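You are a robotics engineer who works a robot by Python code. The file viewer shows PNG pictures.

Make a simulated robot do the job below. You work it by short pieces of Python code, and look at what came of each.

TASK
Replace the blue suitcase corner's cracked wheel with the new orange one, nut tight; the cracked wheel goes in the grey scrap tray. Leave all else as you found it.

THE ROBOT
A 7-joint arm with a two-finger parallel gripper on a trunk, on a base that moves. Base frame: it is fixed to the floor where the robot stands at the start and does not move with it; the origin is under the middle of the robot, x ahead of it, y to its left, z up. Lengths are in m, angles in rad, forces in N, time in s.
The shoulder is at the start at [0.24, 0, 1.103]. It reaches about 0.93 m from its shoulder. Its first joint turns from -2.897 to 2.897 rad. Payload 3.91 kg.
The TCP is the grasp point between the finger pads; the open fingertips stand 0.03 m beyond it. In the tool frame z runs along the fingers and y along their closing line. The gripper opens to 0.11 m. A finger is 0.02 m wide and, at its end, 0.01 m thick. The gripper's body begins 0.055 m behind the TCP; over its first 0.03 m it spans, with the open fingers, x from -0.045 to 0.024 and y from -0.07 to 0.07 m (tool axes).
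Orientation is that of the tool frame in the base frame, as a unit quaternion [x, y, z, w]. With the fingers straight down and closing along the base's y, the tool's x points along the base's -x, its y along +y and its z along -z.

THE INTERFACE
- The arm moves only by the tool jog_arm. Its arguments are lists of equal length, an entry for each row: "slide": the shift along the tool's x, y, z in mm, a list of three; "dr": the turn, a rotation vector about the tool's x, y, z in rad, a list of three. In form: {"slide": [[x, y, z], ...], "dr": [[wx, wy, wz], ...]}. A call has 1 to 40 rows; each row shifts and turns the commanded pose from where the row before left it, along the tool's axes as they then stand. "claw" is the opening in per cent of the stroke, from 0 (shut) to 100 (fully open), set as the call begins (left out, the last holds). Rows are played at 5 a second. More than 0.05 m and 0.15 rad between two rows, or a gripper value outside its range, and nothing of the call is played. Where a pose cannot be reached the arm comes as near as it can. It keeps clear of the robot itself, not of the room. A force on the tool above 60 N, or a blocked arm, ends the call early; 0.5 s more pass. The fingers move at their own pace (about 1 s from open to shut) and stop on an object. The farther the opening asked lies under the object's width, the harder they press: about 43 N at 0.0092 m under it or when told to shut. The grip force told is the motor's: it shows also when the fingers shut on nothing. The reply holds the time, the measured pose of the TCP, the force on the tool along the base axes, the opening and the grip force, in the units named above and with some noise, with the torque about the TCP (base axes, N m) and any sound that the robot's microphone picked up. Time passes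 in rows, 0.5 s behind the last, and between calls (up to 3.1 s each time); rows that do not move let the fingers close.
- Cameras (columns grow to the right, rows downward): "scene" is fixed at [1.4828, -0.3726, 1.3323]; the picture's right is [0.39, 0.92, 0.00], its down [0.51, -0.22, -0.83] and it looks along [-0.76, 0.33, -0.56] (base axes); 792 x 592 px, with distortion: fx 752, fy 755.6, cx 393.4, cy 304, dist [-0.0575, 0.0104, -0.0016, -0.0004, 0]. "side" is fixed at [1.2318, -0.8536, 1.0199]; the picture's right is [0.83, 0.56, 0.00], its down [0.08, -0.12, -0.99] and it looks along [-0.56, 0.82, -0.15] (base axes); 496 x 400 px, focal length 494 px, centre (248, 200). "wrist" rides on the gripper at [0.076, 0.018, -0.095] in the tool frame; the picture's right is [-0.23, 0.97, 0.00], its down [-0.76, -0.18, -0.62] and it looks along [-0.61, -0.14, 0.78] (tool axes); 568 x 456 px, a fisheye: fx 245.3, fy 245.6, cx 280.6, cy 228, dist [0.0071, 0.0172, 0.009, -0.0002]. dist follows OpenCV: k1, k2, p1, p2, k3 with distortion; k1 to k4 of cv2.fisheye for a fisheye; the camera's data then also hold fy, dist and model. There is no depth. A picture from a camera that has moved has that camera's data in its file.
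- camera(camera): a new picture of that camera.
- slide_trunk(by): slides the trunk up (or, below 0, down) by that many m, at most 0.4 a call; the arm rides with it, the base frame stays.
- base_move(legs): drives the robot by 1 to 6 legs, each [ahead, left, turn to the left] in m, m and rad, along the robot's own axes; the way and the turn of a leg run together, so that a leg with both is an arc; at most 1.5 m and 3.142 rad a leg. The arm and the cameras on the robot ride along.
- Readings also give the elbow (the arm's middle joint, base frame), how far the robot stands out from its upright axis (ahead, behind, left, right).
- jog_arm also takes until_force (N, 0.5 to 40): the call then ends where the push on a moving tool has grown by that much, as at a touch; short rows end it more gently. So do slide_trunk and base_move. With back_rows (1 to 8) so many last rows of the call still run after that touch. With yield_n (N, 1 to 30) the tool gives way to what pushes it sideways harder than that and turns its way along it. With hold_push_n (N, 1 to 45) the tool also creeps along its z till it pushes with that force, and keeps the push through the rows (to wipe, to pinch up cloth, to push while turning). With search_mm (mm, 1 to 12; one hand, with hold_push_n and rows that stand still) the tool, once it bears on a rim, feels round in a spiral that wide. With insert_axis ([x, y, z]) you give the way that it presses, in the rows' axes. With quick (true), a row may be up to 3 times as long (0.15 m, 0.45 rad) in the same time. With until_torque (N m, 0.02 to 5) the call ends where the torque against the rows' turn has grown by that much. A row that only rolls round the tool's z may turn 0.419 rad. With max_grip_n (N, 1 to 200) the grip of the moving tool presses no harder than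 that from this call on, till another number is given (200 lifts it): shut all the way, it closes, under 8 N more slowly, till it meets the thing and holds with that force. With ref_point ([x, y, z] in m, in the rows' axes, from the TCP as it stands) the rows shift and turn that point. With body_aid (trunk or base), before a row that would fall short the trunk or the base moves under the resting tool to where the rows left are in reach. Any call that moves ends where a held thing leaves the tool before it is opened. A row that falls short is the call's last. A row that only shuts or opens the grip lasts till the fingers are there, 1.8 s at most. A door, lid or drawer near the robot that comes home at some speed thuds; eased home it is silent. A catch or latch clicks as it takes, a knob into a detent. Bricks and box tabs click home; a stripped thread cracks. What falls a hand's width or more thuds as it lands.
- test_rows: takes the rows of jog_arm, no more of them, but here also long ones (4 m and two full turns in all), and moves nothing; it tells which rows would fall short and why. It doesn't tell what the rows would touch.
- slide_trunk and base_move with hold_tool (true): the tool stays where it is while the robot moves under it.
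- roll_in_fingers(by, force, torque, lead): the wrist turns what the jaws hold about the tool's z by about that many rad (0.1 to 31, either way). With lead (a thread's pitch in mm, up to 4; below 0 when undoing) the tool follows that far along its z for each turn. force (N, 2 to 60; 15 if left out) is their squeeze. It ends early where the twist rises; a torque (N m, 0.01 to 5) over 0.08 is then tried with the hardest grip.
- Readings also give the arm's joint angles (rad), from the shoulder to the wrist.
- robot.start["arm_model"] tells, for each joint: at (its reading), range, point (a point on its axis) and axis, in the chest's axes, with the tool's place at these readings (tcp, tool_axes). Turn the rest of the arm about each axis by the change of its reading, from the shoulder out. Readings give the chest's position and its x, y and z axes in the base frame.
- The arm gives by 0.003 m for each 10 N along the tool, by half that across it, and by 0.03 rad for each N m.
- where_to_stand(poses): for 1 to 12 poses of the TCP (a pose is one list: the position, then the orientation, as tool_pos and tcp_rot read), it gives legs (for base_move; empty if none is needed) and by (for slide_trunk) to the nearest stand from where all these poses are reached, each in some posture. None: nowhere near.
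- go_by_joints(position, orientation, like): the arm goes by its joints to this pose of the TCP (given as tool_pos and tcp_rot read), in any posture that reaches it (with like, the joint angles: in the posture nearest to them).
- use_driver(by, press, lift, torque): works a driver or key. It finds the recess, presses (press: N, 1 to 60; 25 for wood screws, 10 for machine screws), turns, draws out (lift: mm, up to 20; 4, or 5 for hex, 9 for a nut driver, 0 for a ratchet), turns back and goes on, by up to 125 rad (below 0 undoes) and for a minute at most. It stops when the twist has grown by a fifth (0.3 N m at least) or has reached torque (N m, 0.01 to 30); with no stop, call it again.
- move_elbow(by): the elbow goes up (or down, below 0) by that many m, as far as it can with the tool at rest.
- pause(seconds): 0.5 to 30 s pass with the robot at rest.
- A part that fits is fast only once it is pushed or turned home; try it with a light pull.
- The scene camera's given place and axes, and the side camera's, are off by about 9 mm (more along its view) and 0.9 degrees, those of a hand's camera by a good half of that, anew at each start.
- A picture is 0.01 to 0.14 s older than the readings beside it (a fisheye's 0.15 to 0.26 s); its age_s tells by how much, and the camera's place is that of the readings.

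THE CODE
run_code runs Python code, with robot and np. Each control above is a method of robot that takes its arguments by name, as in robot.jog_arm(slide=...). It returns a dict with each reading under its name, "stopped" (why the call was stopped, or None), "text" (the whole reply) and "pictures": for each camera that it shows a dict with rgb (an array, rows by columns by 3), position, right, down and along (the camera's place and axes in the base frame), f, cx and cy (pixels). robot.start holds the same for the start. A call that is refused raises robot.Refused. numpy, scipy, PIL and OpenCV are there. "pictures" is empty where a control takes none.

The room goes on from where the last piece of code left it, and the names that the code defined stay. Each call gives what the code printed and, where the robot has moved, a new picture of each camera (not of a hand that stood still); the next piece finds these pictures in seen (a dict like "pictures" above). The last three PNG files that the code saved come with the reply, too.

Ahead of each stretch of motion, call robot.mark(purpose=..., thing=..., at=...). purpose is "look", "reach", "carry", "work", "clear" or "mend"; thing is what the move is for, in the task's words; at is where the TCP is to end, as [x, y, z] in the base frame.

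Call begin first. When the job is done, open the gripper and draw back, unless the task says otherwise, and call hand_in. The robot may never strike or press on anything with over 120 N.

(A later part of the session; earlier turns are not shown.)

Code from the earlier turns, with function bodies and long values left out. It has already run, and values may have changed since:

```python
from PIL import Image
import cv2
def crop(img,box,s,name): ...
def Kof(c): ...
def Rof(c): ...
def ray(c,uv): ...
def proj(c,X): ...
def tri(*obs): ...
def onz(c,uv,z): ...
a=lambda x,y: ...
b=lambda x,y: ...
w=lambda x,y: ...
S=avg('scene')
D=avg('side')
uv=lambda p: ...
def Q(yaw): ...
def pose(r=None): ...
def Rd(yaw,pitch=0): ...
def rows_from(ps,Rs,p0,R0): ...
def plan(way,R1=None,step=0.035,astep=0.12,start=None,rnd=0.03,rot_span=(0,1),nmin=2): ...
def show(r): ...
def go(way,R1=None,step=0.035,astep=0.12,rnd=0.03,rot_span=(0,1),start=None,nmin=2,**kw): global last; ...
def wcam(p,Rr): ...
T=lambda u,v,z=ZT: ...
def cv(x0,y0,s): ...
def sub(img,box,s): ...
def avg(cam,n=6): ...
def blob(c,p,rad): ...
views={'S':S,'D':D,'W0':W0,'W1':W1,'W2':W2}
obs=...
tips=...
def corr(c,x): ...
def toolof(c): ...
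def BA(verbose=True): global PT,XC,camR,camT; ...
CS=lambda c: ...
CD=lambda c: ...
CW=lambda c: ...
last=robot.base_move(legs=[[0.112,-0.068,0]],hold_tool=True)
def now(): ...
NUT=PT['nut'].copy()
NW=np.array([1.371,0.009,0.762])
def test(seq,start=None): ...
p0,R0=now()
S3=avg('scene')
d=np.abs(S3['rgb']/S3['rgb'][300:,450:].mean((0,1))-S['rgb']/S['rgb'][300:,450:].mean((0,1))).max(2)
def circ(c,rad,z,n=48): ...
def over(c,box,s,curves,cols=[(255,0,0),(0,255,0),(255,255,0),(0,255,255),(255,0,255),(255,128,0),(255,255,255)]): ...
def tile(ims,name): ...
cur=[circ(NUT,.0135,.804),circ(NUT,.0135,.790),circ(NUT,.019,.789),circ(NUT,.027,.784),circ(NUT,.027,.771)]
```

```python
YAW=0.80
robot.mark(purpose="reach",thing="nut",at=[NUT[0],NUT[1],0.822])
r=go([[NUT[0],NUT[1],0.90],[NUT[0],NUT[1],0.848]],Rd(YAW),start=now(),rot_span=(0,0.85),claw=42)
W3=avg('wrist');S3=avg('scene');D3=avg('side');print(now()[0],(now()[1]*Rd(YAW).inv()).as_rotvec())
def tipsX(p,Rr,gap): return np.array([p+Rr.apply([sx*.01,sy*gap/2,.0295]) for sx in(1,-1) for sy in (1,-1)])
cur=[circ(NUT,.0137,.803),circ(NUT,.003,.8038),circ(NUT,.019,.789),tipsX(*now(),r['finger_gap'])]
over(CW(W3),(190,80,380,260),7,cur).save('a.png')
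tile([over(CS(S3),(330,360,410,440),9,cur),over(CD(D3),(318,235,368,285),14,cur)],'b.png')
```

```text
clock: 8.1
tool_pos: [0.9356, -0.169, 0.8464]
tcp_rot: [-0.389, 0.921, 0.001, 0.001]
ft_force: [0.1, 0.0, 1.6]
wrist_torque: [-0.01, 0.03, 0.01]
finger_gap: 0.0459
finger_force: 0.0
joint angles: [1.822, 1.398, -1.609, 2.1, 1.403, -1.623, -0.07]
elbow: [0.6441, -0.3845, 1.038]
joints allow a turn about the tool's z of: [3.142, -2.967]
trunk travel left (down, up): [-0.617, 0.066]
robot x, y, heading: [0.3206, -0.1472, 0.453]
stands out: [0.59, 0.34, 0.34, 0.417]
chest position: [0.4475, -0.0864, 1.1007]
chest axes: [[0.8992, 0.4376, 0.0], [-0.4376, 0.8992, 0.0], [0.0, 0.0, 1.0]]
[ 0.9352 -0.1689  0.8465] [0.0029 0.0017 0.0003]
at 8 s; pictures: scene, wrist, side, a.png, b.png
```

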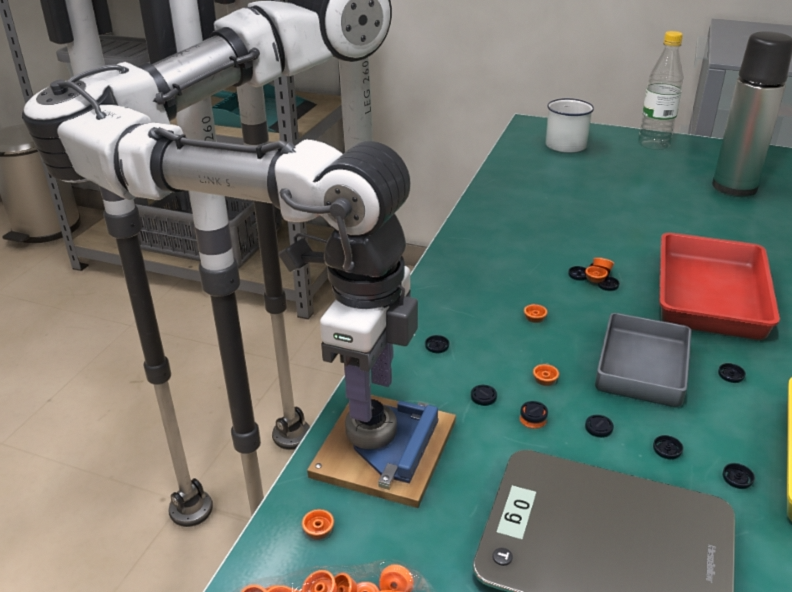

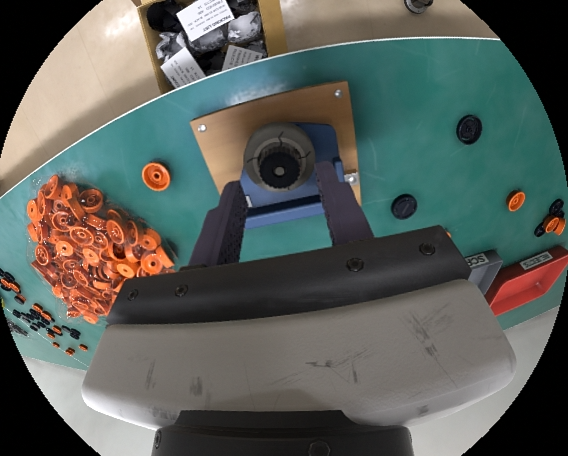

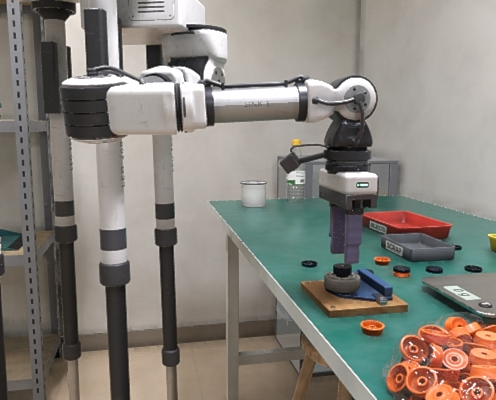

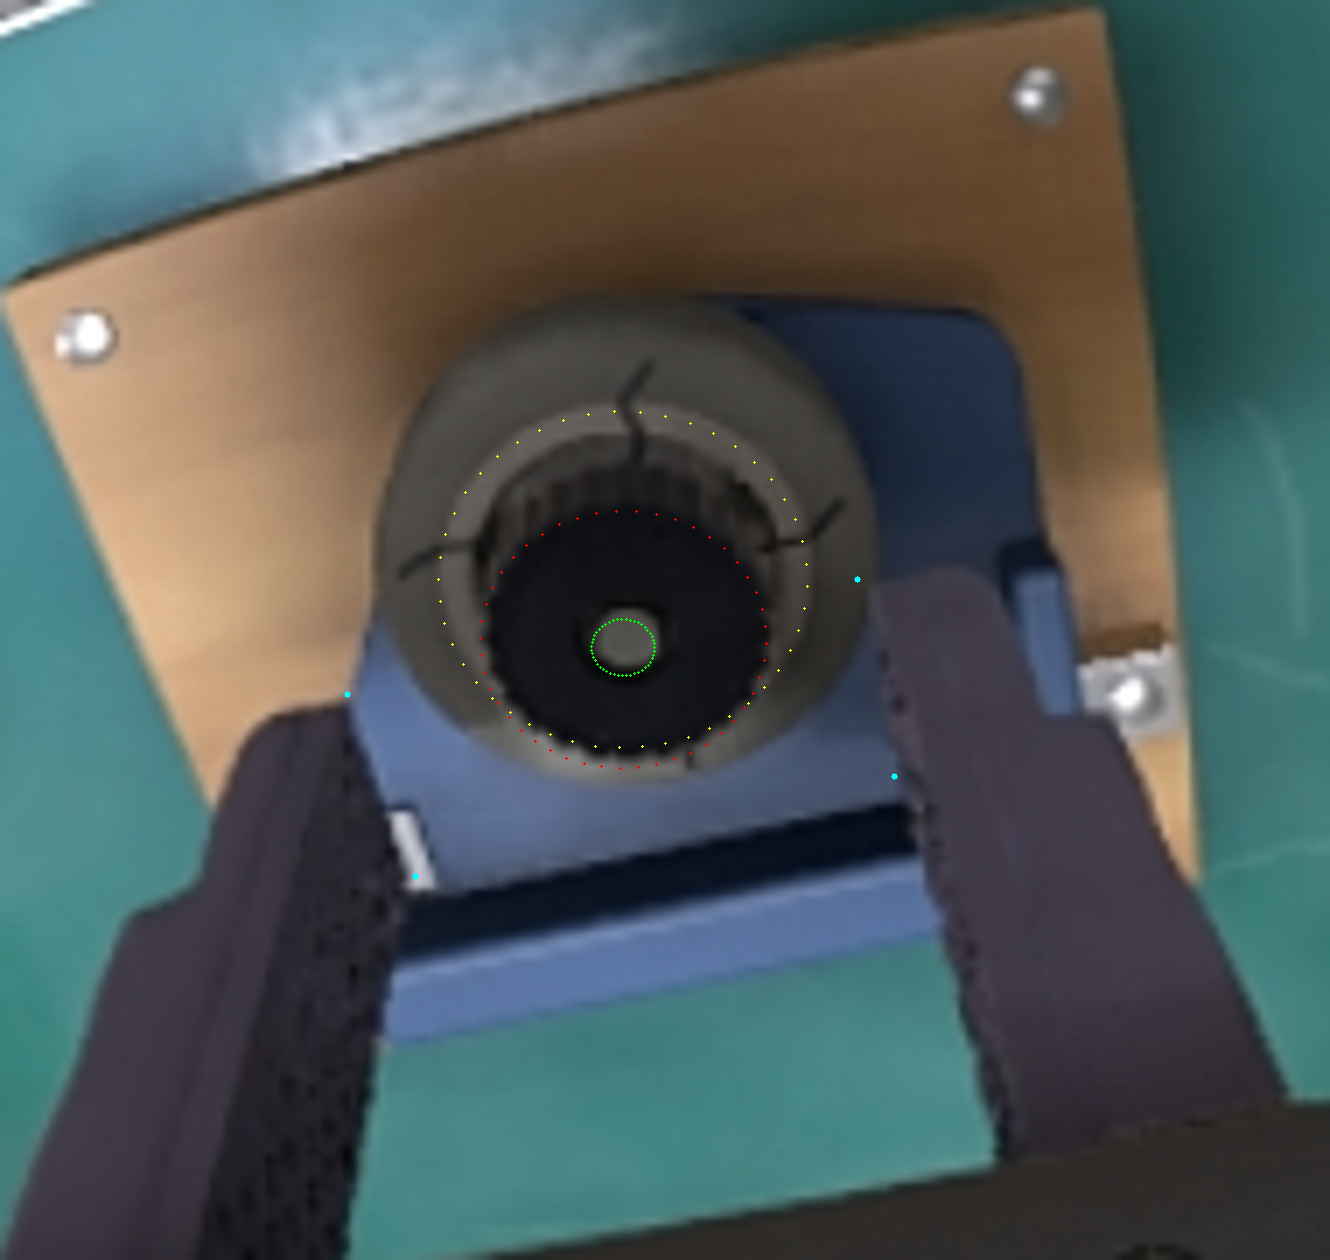

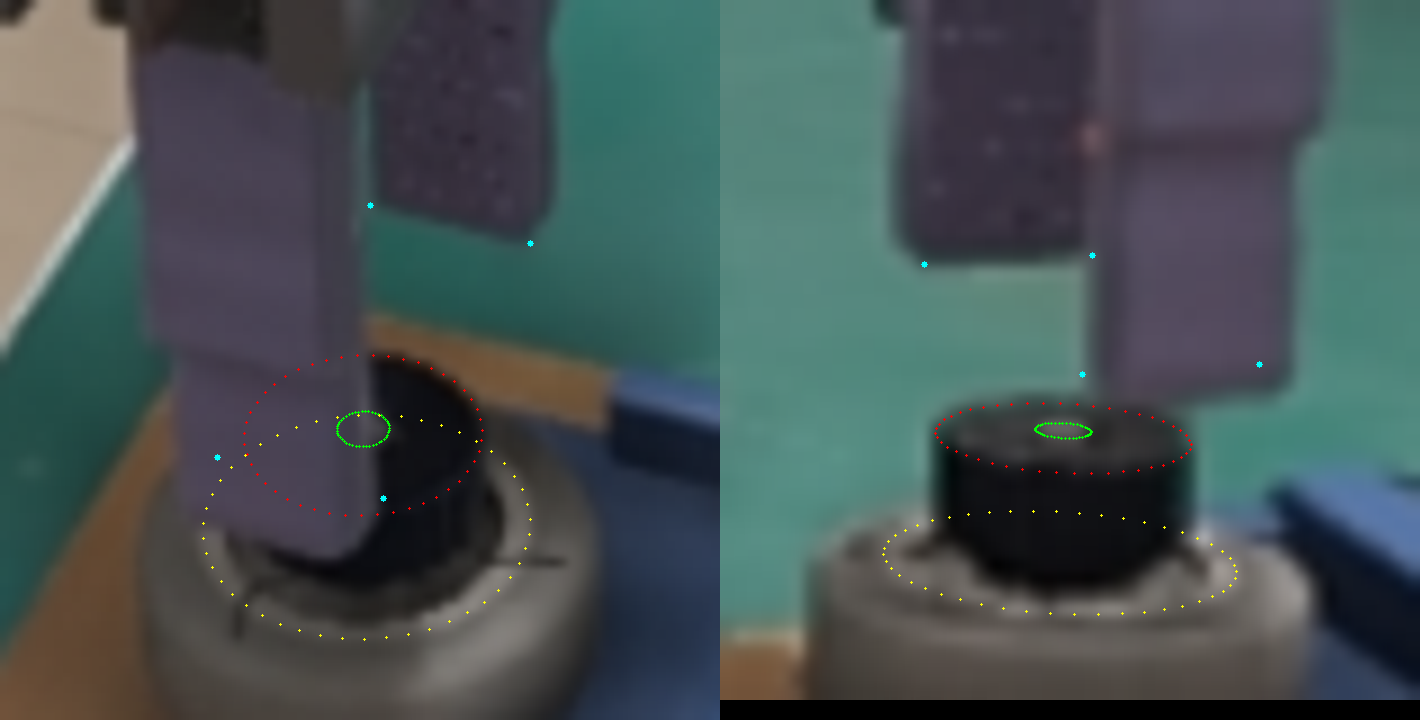

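```python
views['W3']=W3;w3=cv(190,80,7)
for n,p in {'nut':(626,638),'sc1':(85,337),'sc2':(1041,96),'cl2':(1132,695),'k1':(0,290),'k4':(1104,8)}.items(): obs[n]['W3']=w3(*p)
for n,(p,rad) in {'capA':((156,176),17),'b1':((469,129),17),'b2':((404,206),15),'capC':((516,201),13)}.items(): obs[n]['W3']=blob(W3,p,rad)
tips+=[('W3','W3',1,-1,.023,w3(345,698)),('W3','W3',1,1,.023,w3(866,582)),('S','W3',1,1,.023,cv(330,360,9)(372,205)),('S','W3',-1,1,.023,cv(330,360,9)(530,243)),('D','W3',1,1,.023,cv(318,235,14)(924-720,267))]
tips=[(v,wv,sx,sy,hg+0.0005,p) for v,wv,sx,sy,hg,p in tips]
BA()
```

```text
nut [ 0.933  -0.1704  0.8015] [0.1  0.35 0.22 0.79 0.3 ]
sc1 [ 0.9481 -0.2358  0.7586] [0.09 0.45 0.54 0.66 0.29]
sc2 [ 0.867  -0.1576  0.7589] [0.19 0.27 0.39 0.54 0.33]
cl1 [ 0.9997 -0.1824  0.7673] [0.29 0.49 0.58]
cl2 [ 0.9198 -0.1023  0.7623] [0.46 0.21 0.4 ]
k1 [ 0.9481 -0.248   0.7572] [0.26 0.12 0.54 1.24 0.37]
k2 [ 1.0326 -0.1612  0.7573] [0.19 0.33 0.26 0.41]
k3 [ 0.9382 -0.0707  0.7578] [0.08 0.09 0.03]
k4 [ 0.8547 -0.1576  0.7583] [0.26 0.21 0.26 0.19 0.06]
capA [ 1.0154 -0.26    0.7537] [0.36 0.34 0.24 0.73 0.39]
capB [0.9159 0.0628 0.7527] [0.19 0.23 0.36]
capC [0.8025 0.1199 0.7536] [0.24 0.22 1.12 1.37 1.3  1.47]
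b1 [ 0.8036 -0.0269  0.7492] [0.14 0.3  1.1  0.58 1.2 ]
b2 [ 0.9133 -0.0211  0.7479] [0.45 0.44 0.96]
b3 [1.0126 0.0702 0.7481] [0.03 0.15 0.15]
b4 [1.0712 0.1175 0.7484] [0.06 0.13]
b5 [1.1353 0.1564 0.7479] [0.1  0.25]
box0 [ 0.6062 -0.4868  0.1205] [0.14 0.12]
box1 [ 0.6209 -0.378   0.1288] [0. 0.]
box2 [ 0.929  -0.1094  0.1314] [0.01 0.01]
box3 [ 0.6637 -0.4233  0.1488] [0.55 0.49]
box4 [ 1.2244 -0.4343  0.1235] [0.44 0.36]
box5 [ 0.8307 -0.7438  0.1111] [0.2  0.18]
box6 [ 0.7516 -0.4798  0.1546] [0.23 0.2 ]
box7 [ 0.8107 -0.3928  0.1589] [0.11 0.1 ]
box8 [ 0.9344 -0.4782  0.1531] [0. 0.]
box9 [ 0.8746 -0.5656  0.1533] [0.08 0.07]
box10 [ 0.8672 -0.263   0.1581] [0.28 0.24]
box11 [ 0.8929 -0.3675  0.1498] [0.15 0.12]
tip W0 [1.4171 0.2638]
tip W0 [ 1.1808 -0.1689]
tip W0 [-1.978  -0.3921]
tip W0 [-1.4572 -0.6299]
tip S [-0.8354 -0.0772]
tip S [-0.6018  0.1441]
tip S [ 0.3112 -0.4089]
tip D [ 0.0689 -0.341 ]
tip D [ 0.5656 -0.3779]
tip W3 [ 0.3974 -0.0052]
tip W3 [-0.4734 -0.1031]
tip S [ 0.3409 -0.8448]
tip S [ 0.2522 -1.0051]
tip D [ 0.1186 -1.0303]
[[-0.005   0.0026  0.0003 -0.0066  0.0028  0.0181]
 [-0.0063  0.0023 -0.0017 -0.0052 -0.0015  0.0034]
 [ 0.0015  0.011  -0.008   0.0076 -0.0041  0.0109]] [-0.0001  0.0006] sd wrist [0.0003 0.0003 0.0004 0.0011 0.0013 0.0009] sd nut [0.0003 0.0003 0.0007] 93.45799655650626
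at 8 s; pictures: none, as the robot has not moved
```

```python
NUT=PT['nut'].copy()
r=go([[NUT[0],NUT[1],0.8215]],Rd(YAW),start=now(),step=0.012,claw=34)
W4=avg('wrist',3);S4=avg('scene',3);D4=avg('side',3);print(now()[0],(now()[1]*Rd(YAW).inv()).as_rotvec())
tile([sub(W4['rgb'],(220,120,350,250),6),sub(D4['rgb'],(318,245,368,295),14)],'b.png')
```

```text
clock: 9.2
tool_pos: [0.9322, -0.1713, 0.8227]
tcp_rot: [-0.389, 0.921, -0.005, 0.0]
ft_force: [-0.6, 0.4, -0.6]
wrist_torque: [-0.05, 0.0, 0.04]
finger_gap: 0.0375
finger_force: 0.0
joint angles: [1.831, 1.379, -1.667, 2.098, 1.349, -1.588, -0.07]
elbow: [0.6406, -0.3824, 1.0303]
joints allow a turn about the tool's z of: [3.142, -2.967]
trunk travel left (down, up): [-0.617, 0.066]
robot x, y, heading: [0.3206, -0.1472, 0.453]
stands out: [0.587, 0.34, 0.34, 0.416]
chest position: [0.4475, -0.0863, 1.1011]
chest axes: [[0.8992, 0.4376, 0.0], [-0.4376, 0.8992, -0.0001], [0.0, 0.0001, 1.0]]
[ 0.9326 -0.1703  0.8235] [-0.0081 -0.0021  0.003 ]
at 9 s; pictures: scene, wrist, side, b.png
```

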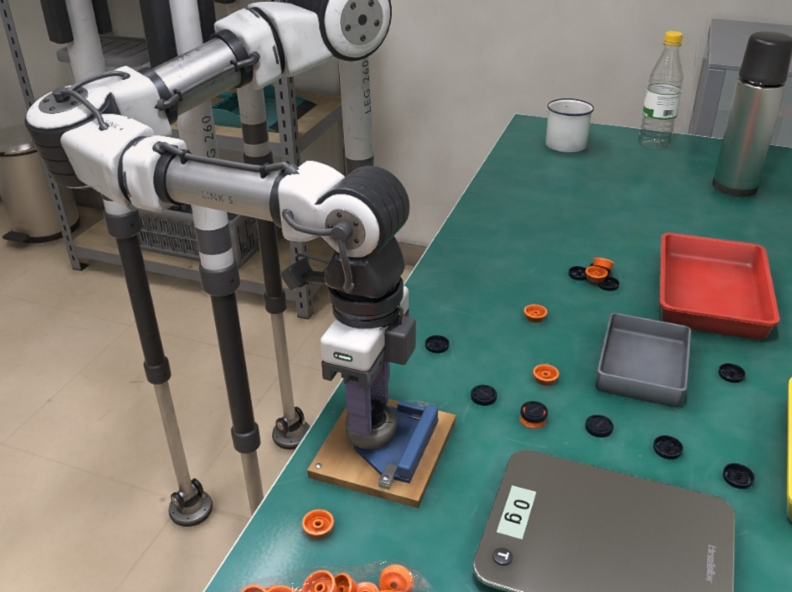

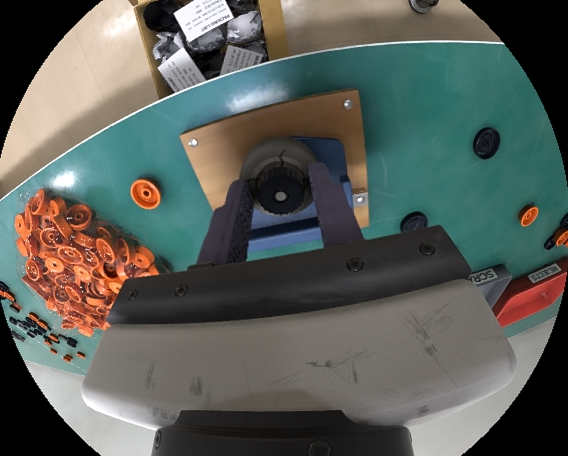

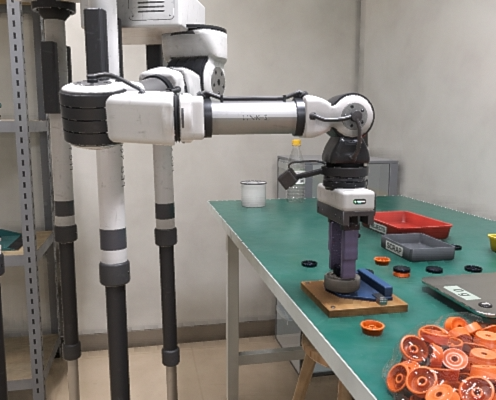

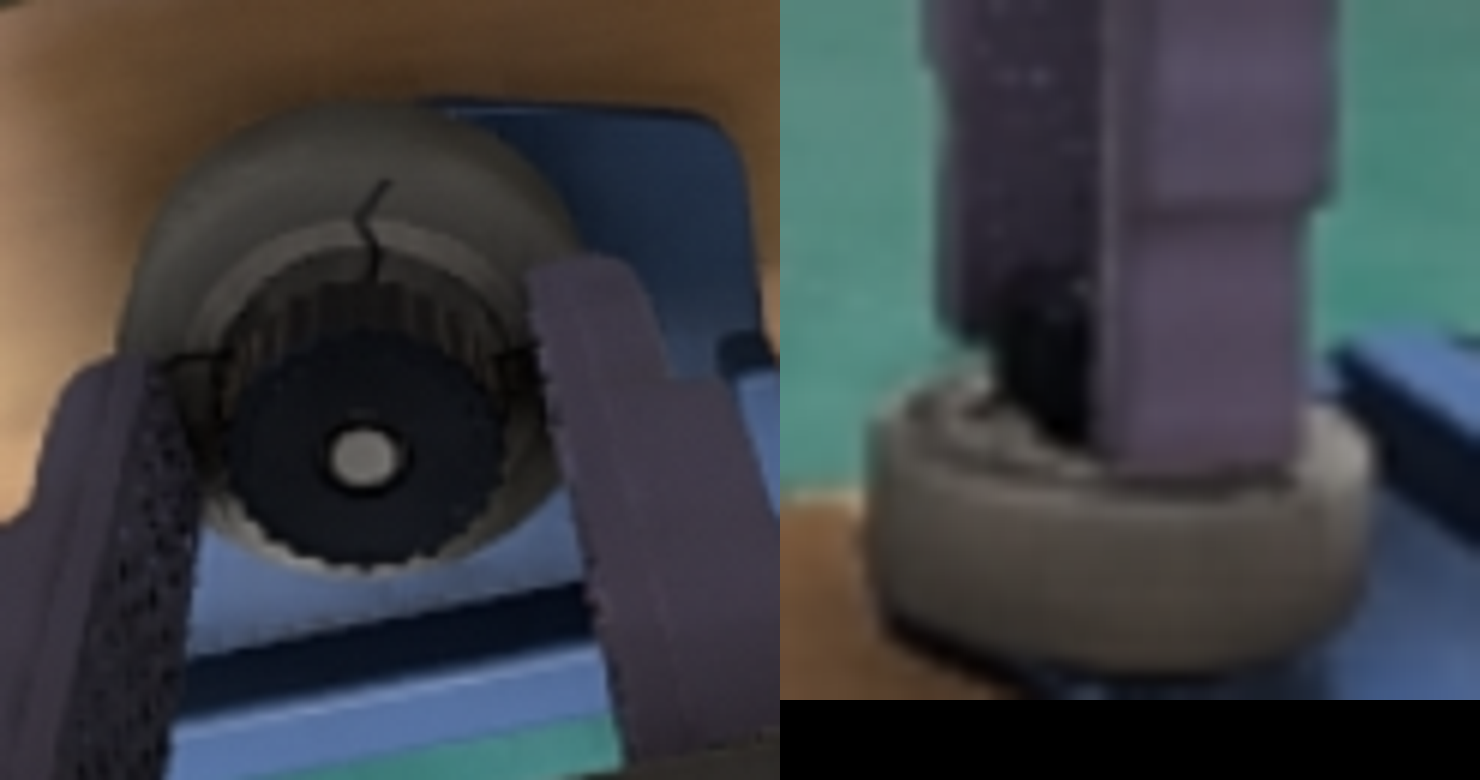

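```python
robot.mark(purpose="work",thing="nut",at=[NUT[0],NUT[1],0.825])
last=robot.roll_in_fingers(by=-12.6,force=35,torque=1.2,lead=-1.25);print(last['text'])
W5=avg('wrist',3);S5=avg('scene',3);D5=avg('side',3);print(now()[0],(now()[1]*Rd(YAW).inv()).as_rotvec())
tile([sub(W5['rgb'],(220,120,350,250),6),sub(D5['rgb'],(318,245,368,295),14)],'b.png')
```

```text
clock: 39.4
tool_pos: [0.9339, -0.17, 0.8268]
tcp_rot: [-0.407, 0.913, -0.007, 0.004]
ft_force: [-0.2, -1.0, 0.3]
mean force: [-0.39, -0.15, -2.22]
wrist_torque: [-0.01, -0.02, 0.04]
finger_gap: 0.0418
finger_force: 0.0
joint angles: [1.826, 1.021, -1.449, 2.107, 1.115, -1.927, -0.229]
elbow: [0.6331, -0.3396, 0.9188]
trunk travel left (down, up): [-0.617, 0.066]
robot x, y, heading: [0.3206, -0.1472, 0.453]
stands out: [0.588, 0.34, 0.34, 0.378]
chest position: [0.4475, -0.0864, 1.1011]
chest axes: [[0.8992, 0.4376, 0.0], [-0.4376, 0.8992, 0.0], [0.0, 0.0, 1.0]]
fingers rolled: -12.601
strokes: 6
[ 0.9341 -0.1701  0.8267] [-0.0083 -0.0141  0.0391]
at 39 s; pictures: scene, wrist, side, b.png
```

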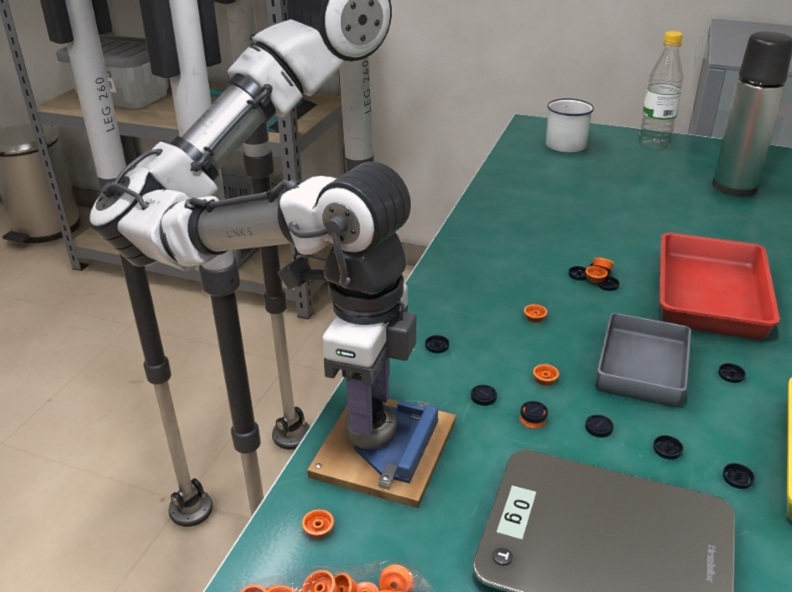

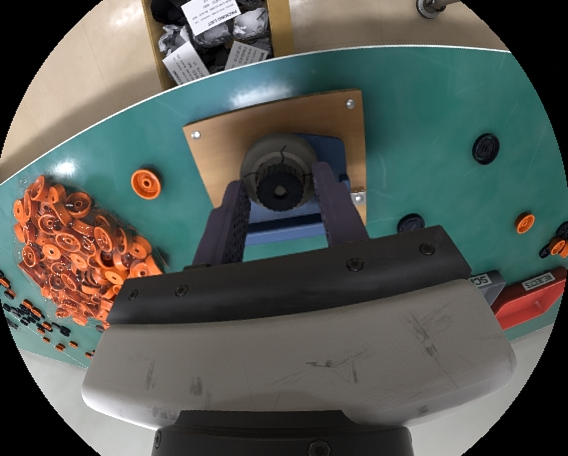

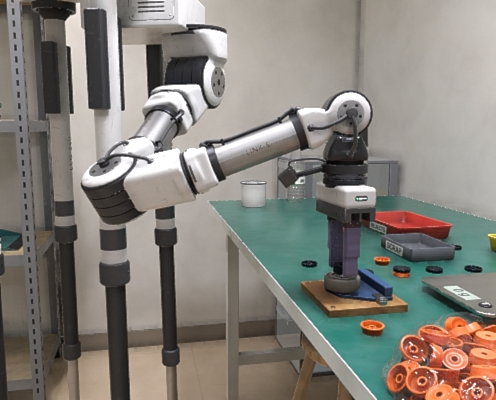

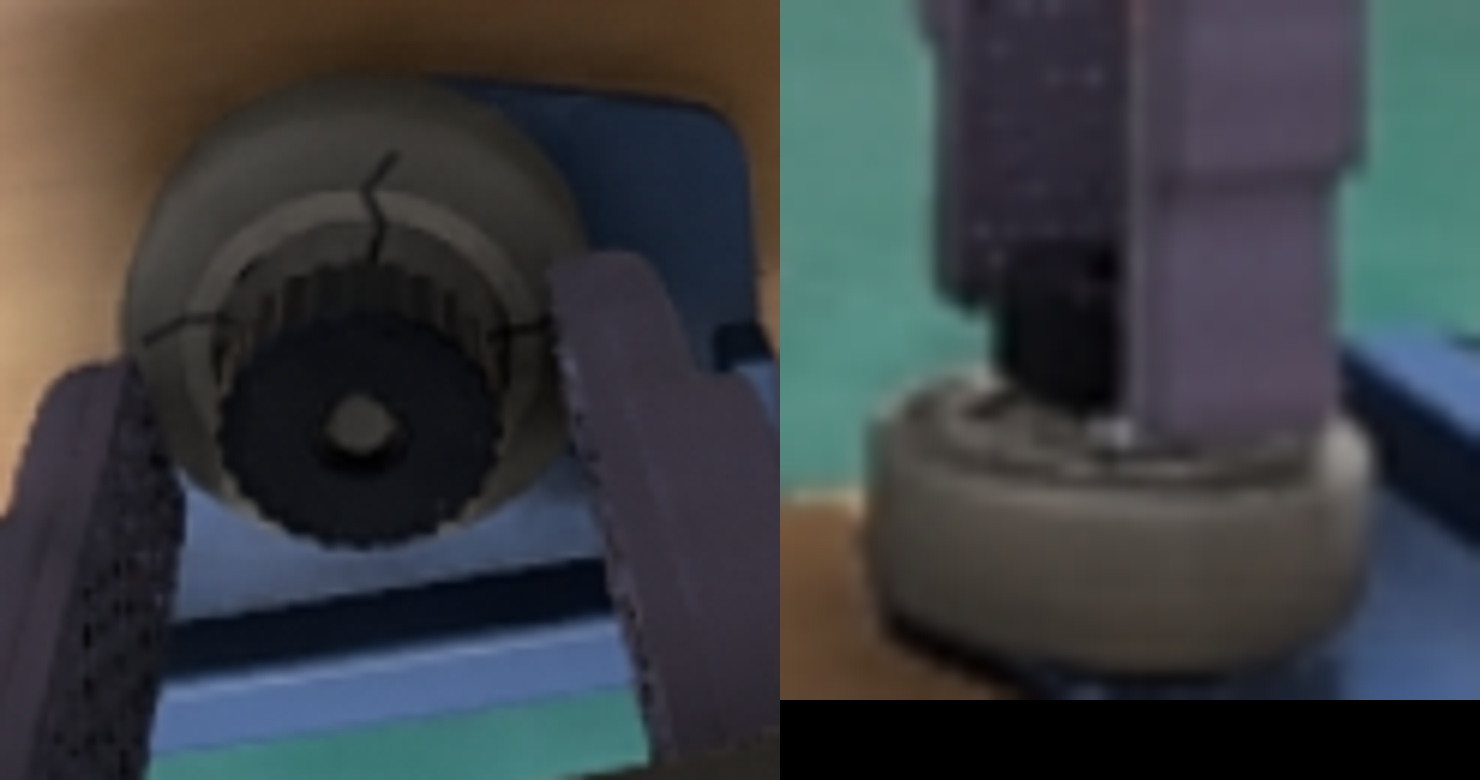

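```python
robot.mark(purpose="work",thing="nut",at=[NUT[0],NUT[1],0.834])
last=robot.roll_in_fingers(by=-31,force=20,torque=1.2,lead=-1.25);print(last['text'])
W6=avg('wrist',3);S6=avg('scene',3);D6=avg('side',3);print(now()[0],(now()[1]*Rd(YAW).inv()).as_rotvec())
tile([sub(W6['rgb'],(220,120,350,250),6),sub(D6['rgb'],(318,245,368,295),14)],'b.png')
```

```text
clock: 88.4
tool_pos: [0.9333, -0.1693, 0.836]
tcp_rot: [0.997, 0.08, 0.004, 0.0]
ft_force: [-0.3, 0.4, -0.3]
wrist_torque: [0.0, 0.03, 0.05]
finger_gap: 0.027
finger_force: 20.8
joint angles: [1.836, 1.304, -1.59, 2.108, 1.323, -1.684, -2.59]
elbow: [0.6374, -0.3791, 1.008]
trunk travel left (down, up): [-0.617, 0.066]
robot x, y, heading: [0.3206, -0.1472, 0.453]
stands out: [0.631, 0.34, 0.34, 0.411]
chest position: [0.4475, -0.0864, 1.101]
chest axes: [[0.8992, 0.4376, 0.0], [-0.4376, 0.8992, 0.0], [0.0, 0.0, 1.0]]
fingers rolled: -21.293
strokes: 8
stopped: it has come off its thread and is still held
[ 0.9347 -0.1691  0.8363] [-0.0131 -0.0004  2.5023]
at 88 s; pictures: scene, wrist, side, b.png
```

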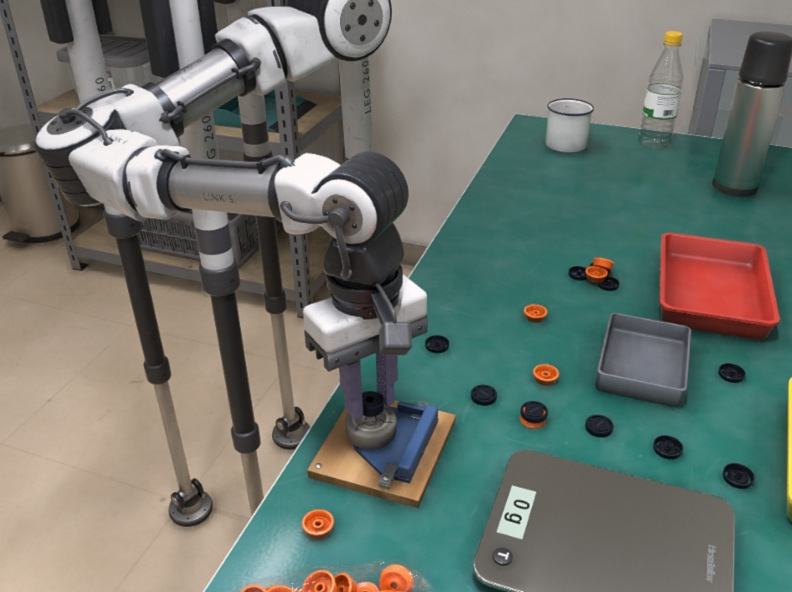

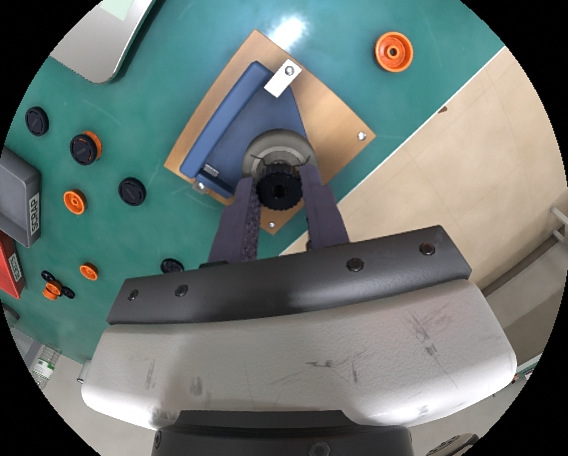

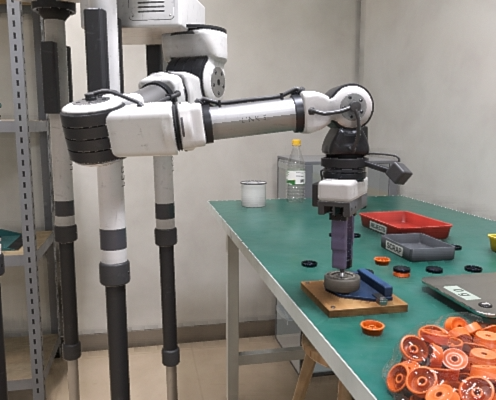

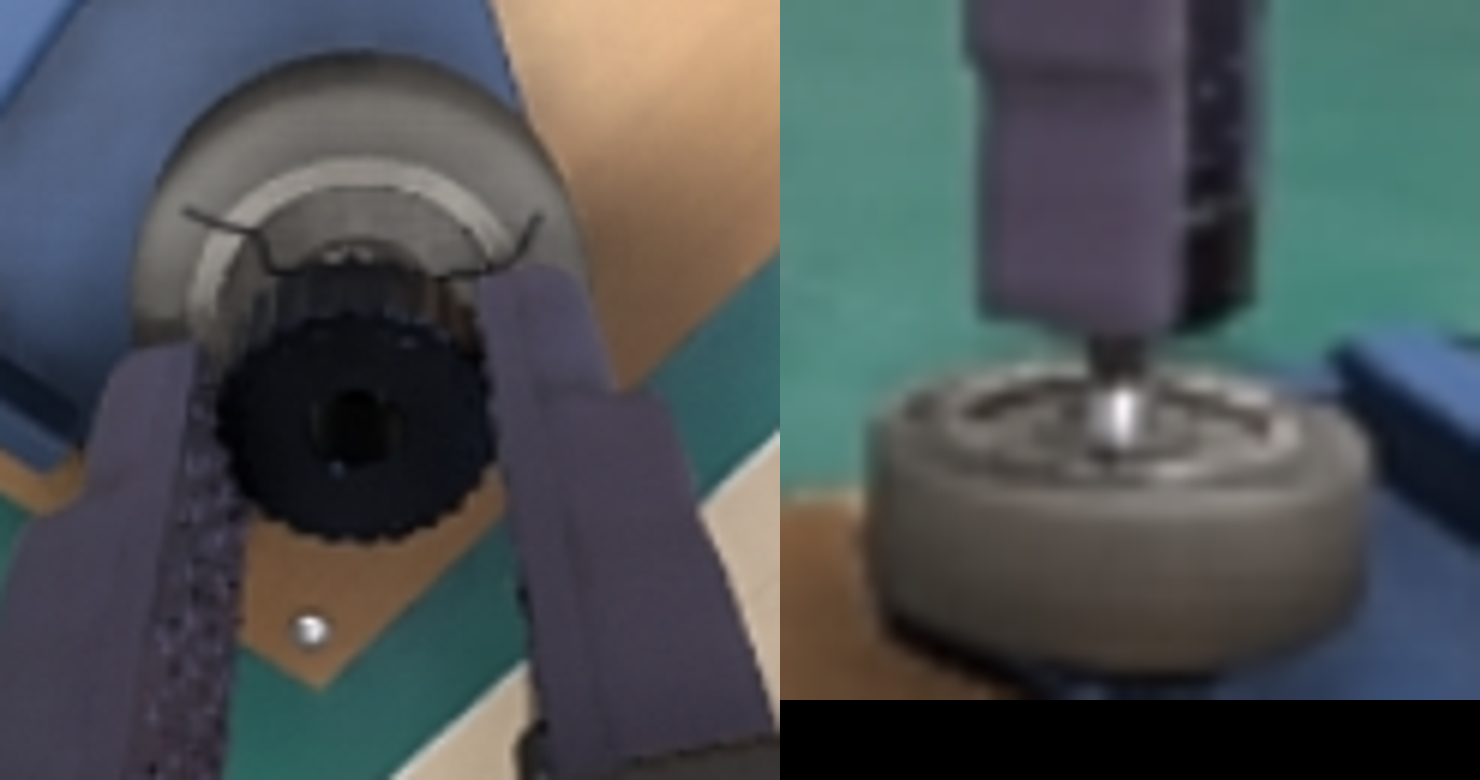

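```python
p0,R0=now()
SP=np.array([0.85,-0.085,0.777])
for yaw in (2.7,2.9,3.1,3.3):
    for pit in (-0.62,-0.7):
        Rr=Rd(yaw,pit);off=-Rr.apply([0,0,.024])
        print(yaw,pit,test([(np.array([.95,.185,.86]),Rd(3.3)),(NW+off+[0,0,.06],Rr),(NW+off,Rr),(NW+off+[0,0,.08],Rr),(NUT+off+[0,0,.04],Rd(3.3,pit)),(NUT+off+[0,0,-.027],Rd(3.3,pit))])[:200])
print(onz(CW(W3),w3(650,850),0.762),uv(onz(CW(W3),w3(650,850),0.762)-NUT),uv(onz(CW(W3),w3(1000,550),0.762)-NUT))
tile([sub(S6['rgb'],(335,380,405,450),10),over(CW(W6),(220,120,350,250),6,[circ(NUT,.019,.787),circ(now()[0]+now()[1].apply([0,0,.02]),.0137,now()[0][2]-.02),PT['sc2']])],'a.png')
```

```text
2.7 -0.62 would fall short: row 2, 3, 4, 5 (row 2: the arm is stretched; short by 0.004 m and 0.0 rad; another posture of the arm reaches the last pose; with body_aid the robot looks for a place from which the 
2.7 -0.7 would fall short: row 3, 5 (row 3: the arm is stretched; short by 0.009 m and 0.0 rad; another posture of the arm reaches the last pose; with body_aid the robot looks for a place from which the rows a
2.9 -0.62 every row is in reach
2.9 -0.7 would fall short: row 5 (row 5: the arm would meet the robot's body; short by 0.01 m and 0.017 rad; another posture of the arm reaches the last pose; with body_aid the robot looks for a place from whi
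3.1 -0.62 every row is in reach
3.1 -0.7 would fall short: row 5 (row 5: the arm would meet the robot's body; short by 0.01 m and 0.0 rad; another posture of the arm reaches the last pose; with body_aid the robot looks for a place from which
3.3 -0.62 would fall short: row 5 (row 5: the arm would meet the robot's body; short by 0.012 m and 0.0 rad; another posture of the arm reaches the last pose; with body_aid the robot looks for a place from whic
3.3 -0.7 would fall short: row 5 (row 5: the arm would meet the robot's body; short by 0.01 m and 0.0 rad; another posture of the arm reaches the last pose; with body_aid the robot looks for a place from which
[ 0.9726 -0.1419  0.762 ] [0.0096 0.0478] [-0.0421  0.0171]
at 88 s; pictures: scene, wrist, side, a.png
```

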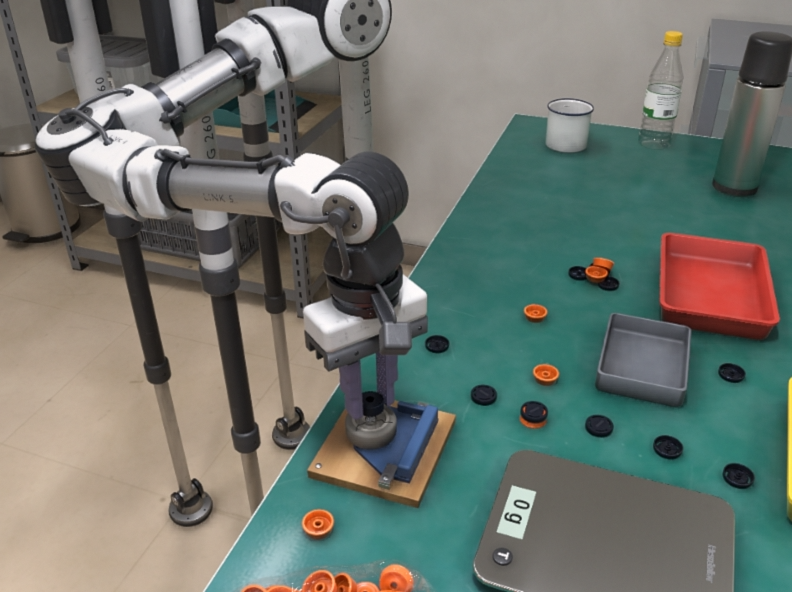

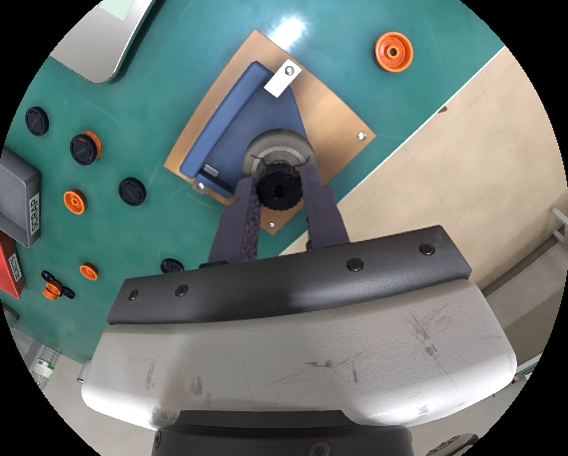

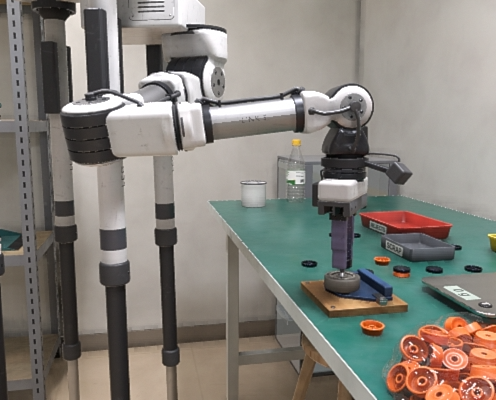

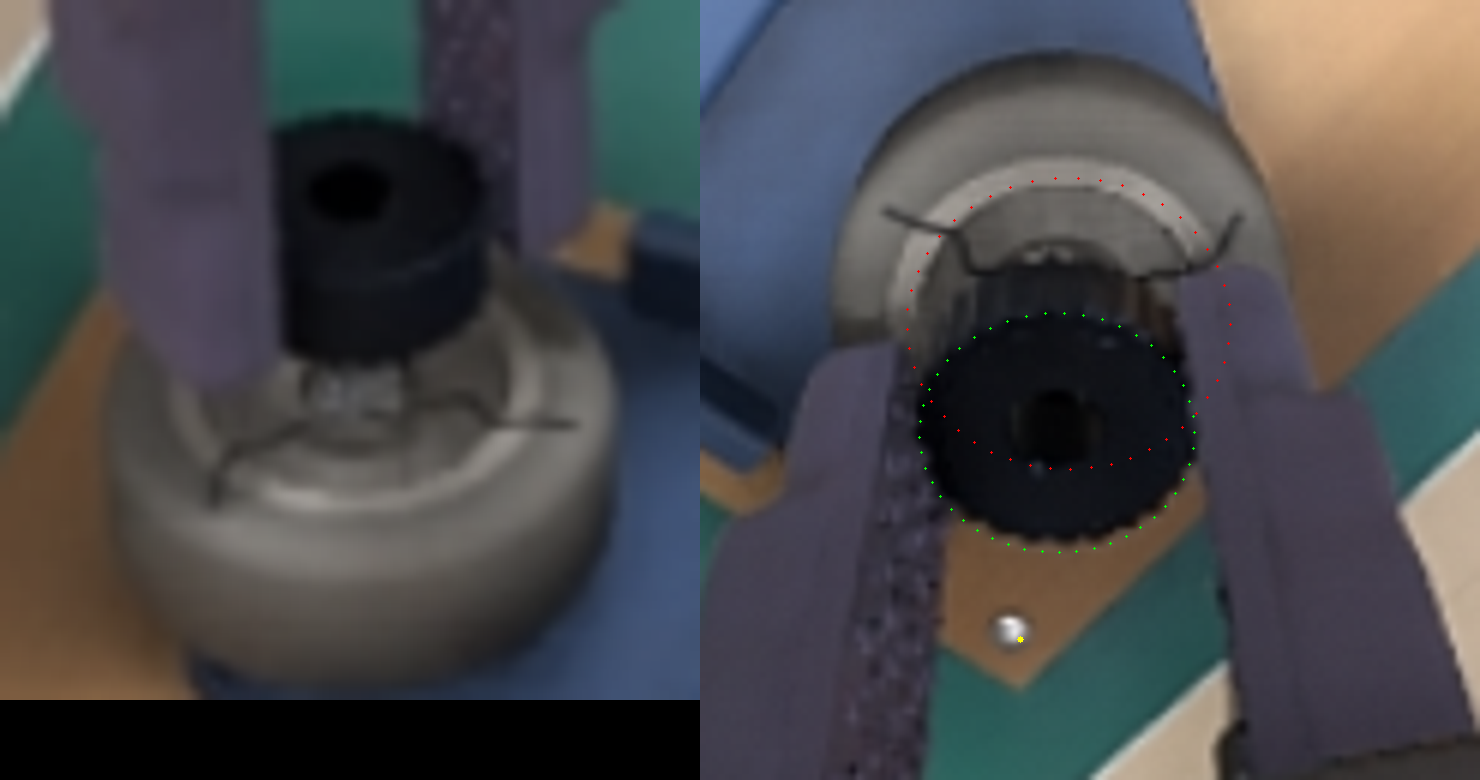

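```python
Y2=3.3
robot.mark(purpose="carry",thing="nut",at=[0.85,-0.085,0.78])
p0=(now()[0]+pose()[0])/2
r=go([[p0[0],p0[1],0.868],[0.85,-0.085,0.855],[0.85,-0.085,0.787]],Rd(Y2),start=(p0,now()[1]),step=0.022,rnd=0.025)
r=go([[0.85,-0.085,0.775]],Rd(Y2),step=0.002,until_force=3)
W7=avg('wrist',3);S7=avg('scene',4);D7=avg('side',4);print(now()[0],(now()[1]*Rd(Y2).inv()).as_rotvec())
tile([sub(W7['rgb'],(220,120,350,250),6),sub(D7['rgb'],(305,240,375,310),10)],'b.png')
crop(S7['rgb'],(330,340,460,460),8,'a.png')
```

```text
clock: 91.5
tool_pos: [0.8482, -0.0855, 0.7869]
tcp_rot: [0.997, 0.081, -0.002, -0.002]
ft_force: [0.1, -0.1, -0.3]
wrist_torque: [0.01, -0.02, 0.03]
finger_gap: 0.0267
finger_force: 41.4
joint angles: [1.848, 1.288, -1.824, 2.384, 1.199, -1.607, -2.283]
elbow: [0.6316, -0.3753, 0.9916]
joints allow a turn about the tool's z of: [5.411, -0.873]
trunk travel left (down, up): [-0.617, 0.066]
robot x, y, heading: [0.3206, -0.1472, 0.453]
stands out: [0.593, 0.34, 0.34, 0.416]
chest position: [0.4474, -0.0861, 1.1016]
chest axes: [[0.8992, 0.4376, 0.0], [-0.4376, 0.8992, 0.0], [0.0, 0.0, 1.0]]
clock: 92.6
tool_pos: [0.8485, -0.0858, 0.7865]
tcp_rot: [0.997, 0.081, -0.002, -0.002]
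ft_force: [-0.1, 0.5, -0.1]
wrist_torque: [0.02, 0.05, 0.01]
finger_gap: 0.0267
finger_force: 41.4
joint angles: [1.848, 1.288, -1.826, 2.382, 1.199, -1.606, -2.285]
elbow: [0.6316, -0.3753, 0.9916]
joints allow a turn about the tool's z of: [5.411, -0.873]
trunk travel left (down, up): [-0.616, 0.067]
robot x, y, heading: [0.3206, -0.1472, 0.453]
stands out: [0.593, 0.34, 0.34, 0.416]
chest position: [0.4474, -0.0861, 1.1016]
chest axes: [[0.8992, 0.4376, 0.0], [-0.4376, 0.8992, 0.0], [0.0, 0.0, 1.0]]
stopped in row 3: the force on the tool changed by as much as was asked; the commanded pose now lies on the row's line, as far along as the tool got
[ 0.8497 -0.0854  0.787 ] [0.0041 0.004  0.0038]
at 93 s; pictures: scene, wrist, side, b.png, a.png
```

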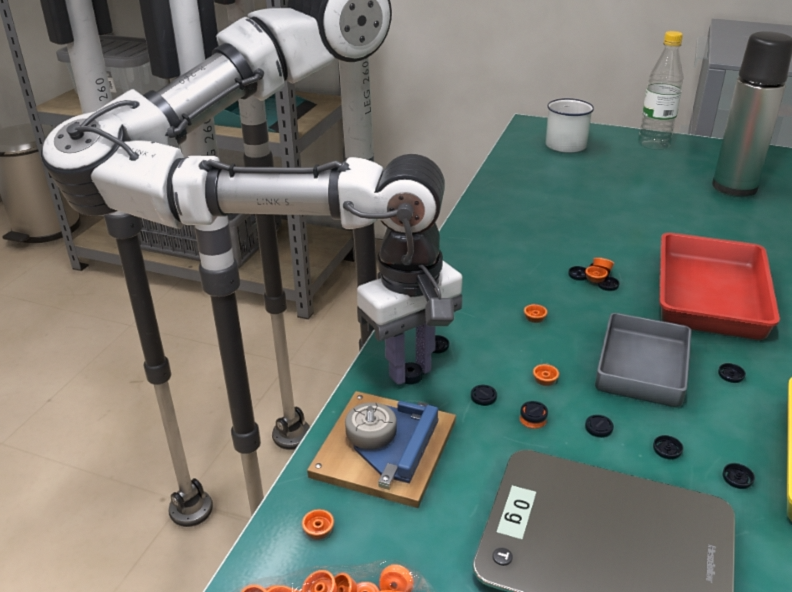

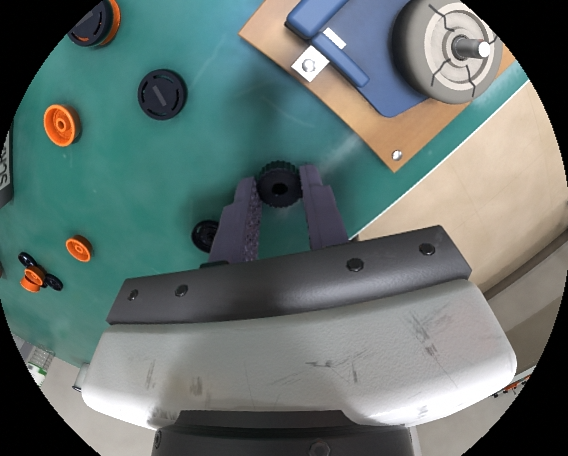

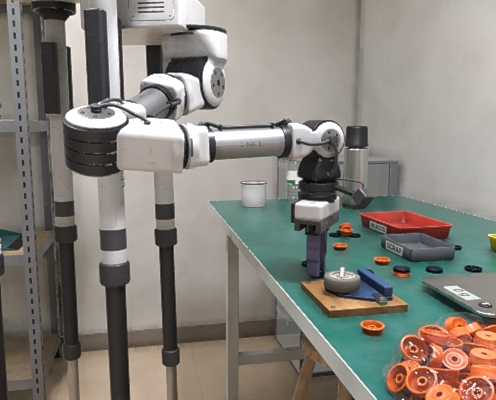

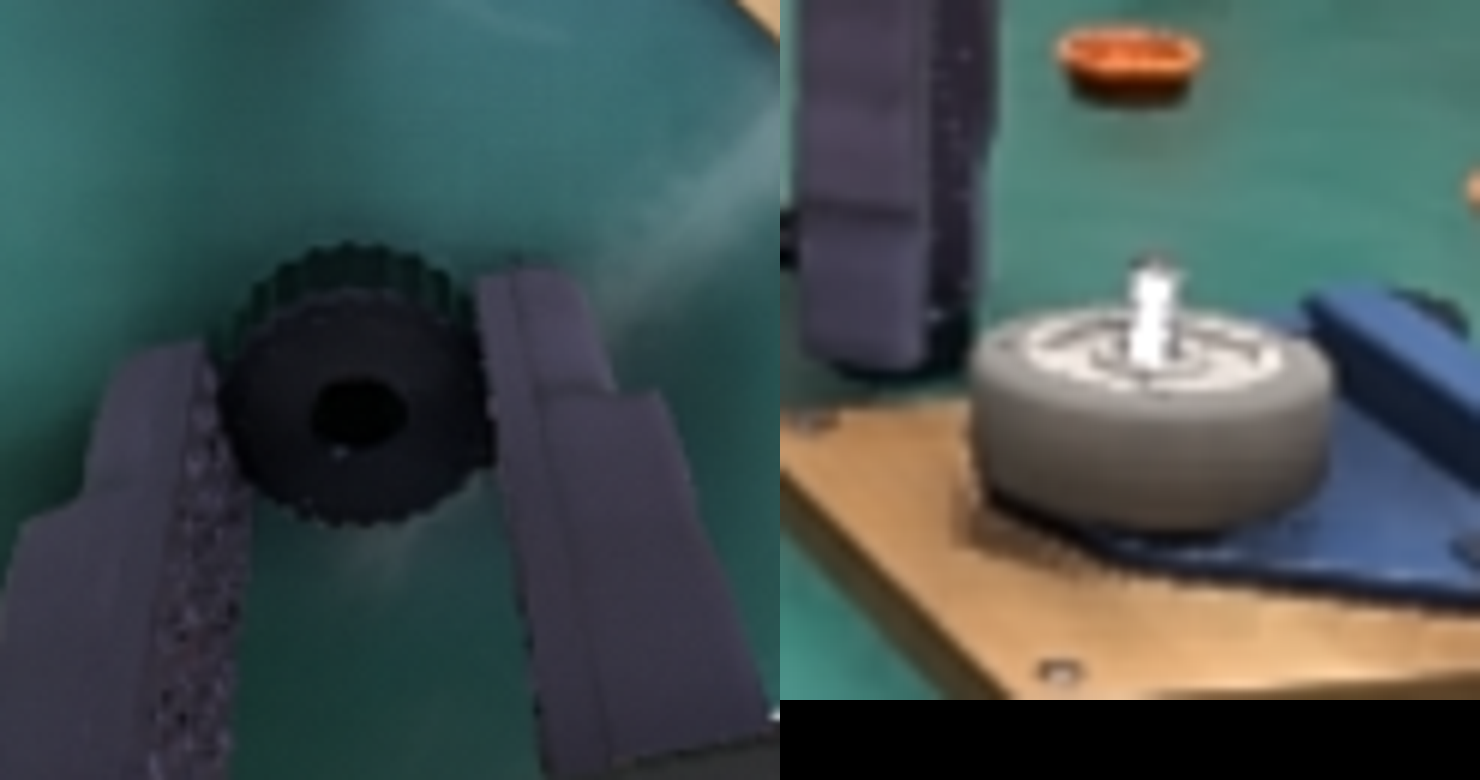

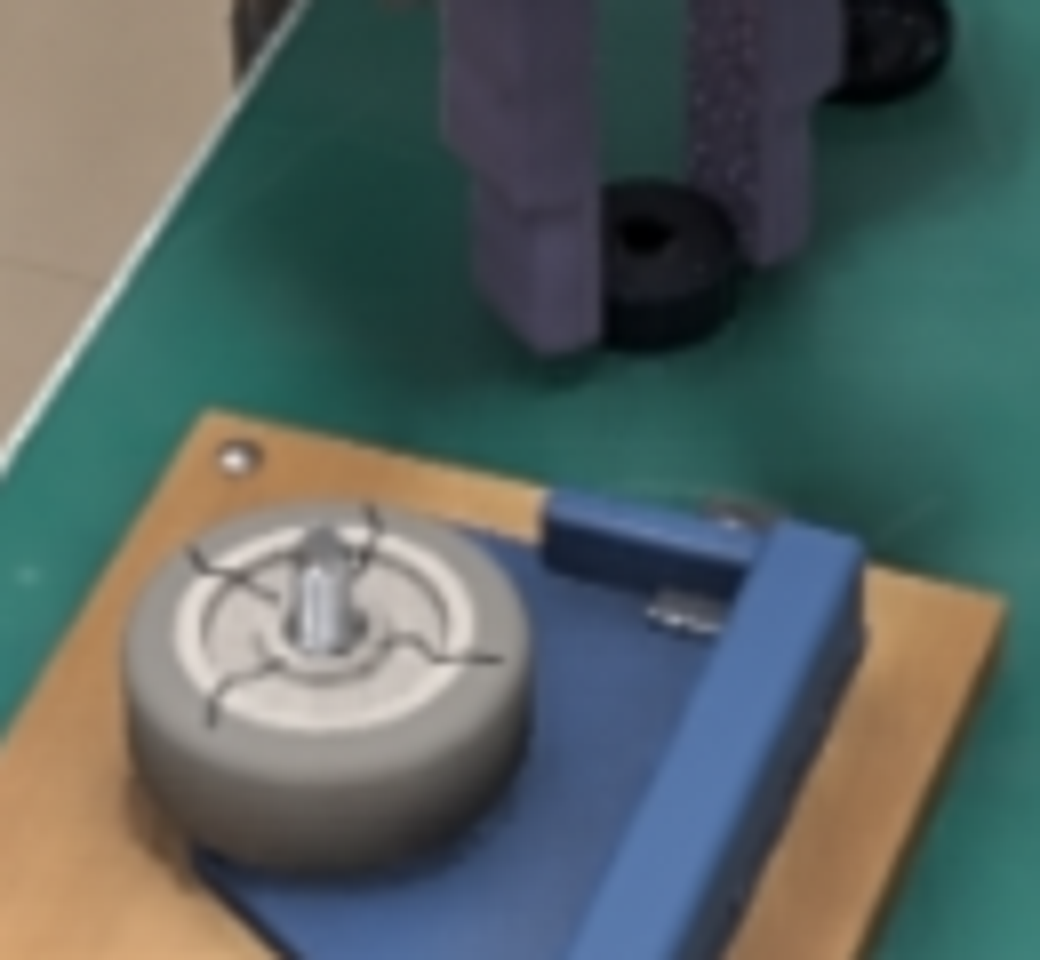

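```python
tile([sub(W7['rgb'],(230,0,530,190),5)],'a.png')
tile([sub(W6['rgb'],(150,20,420,250),5)],'b.png')
```

```text
at 93 s; pictures: a.png, b.png
```

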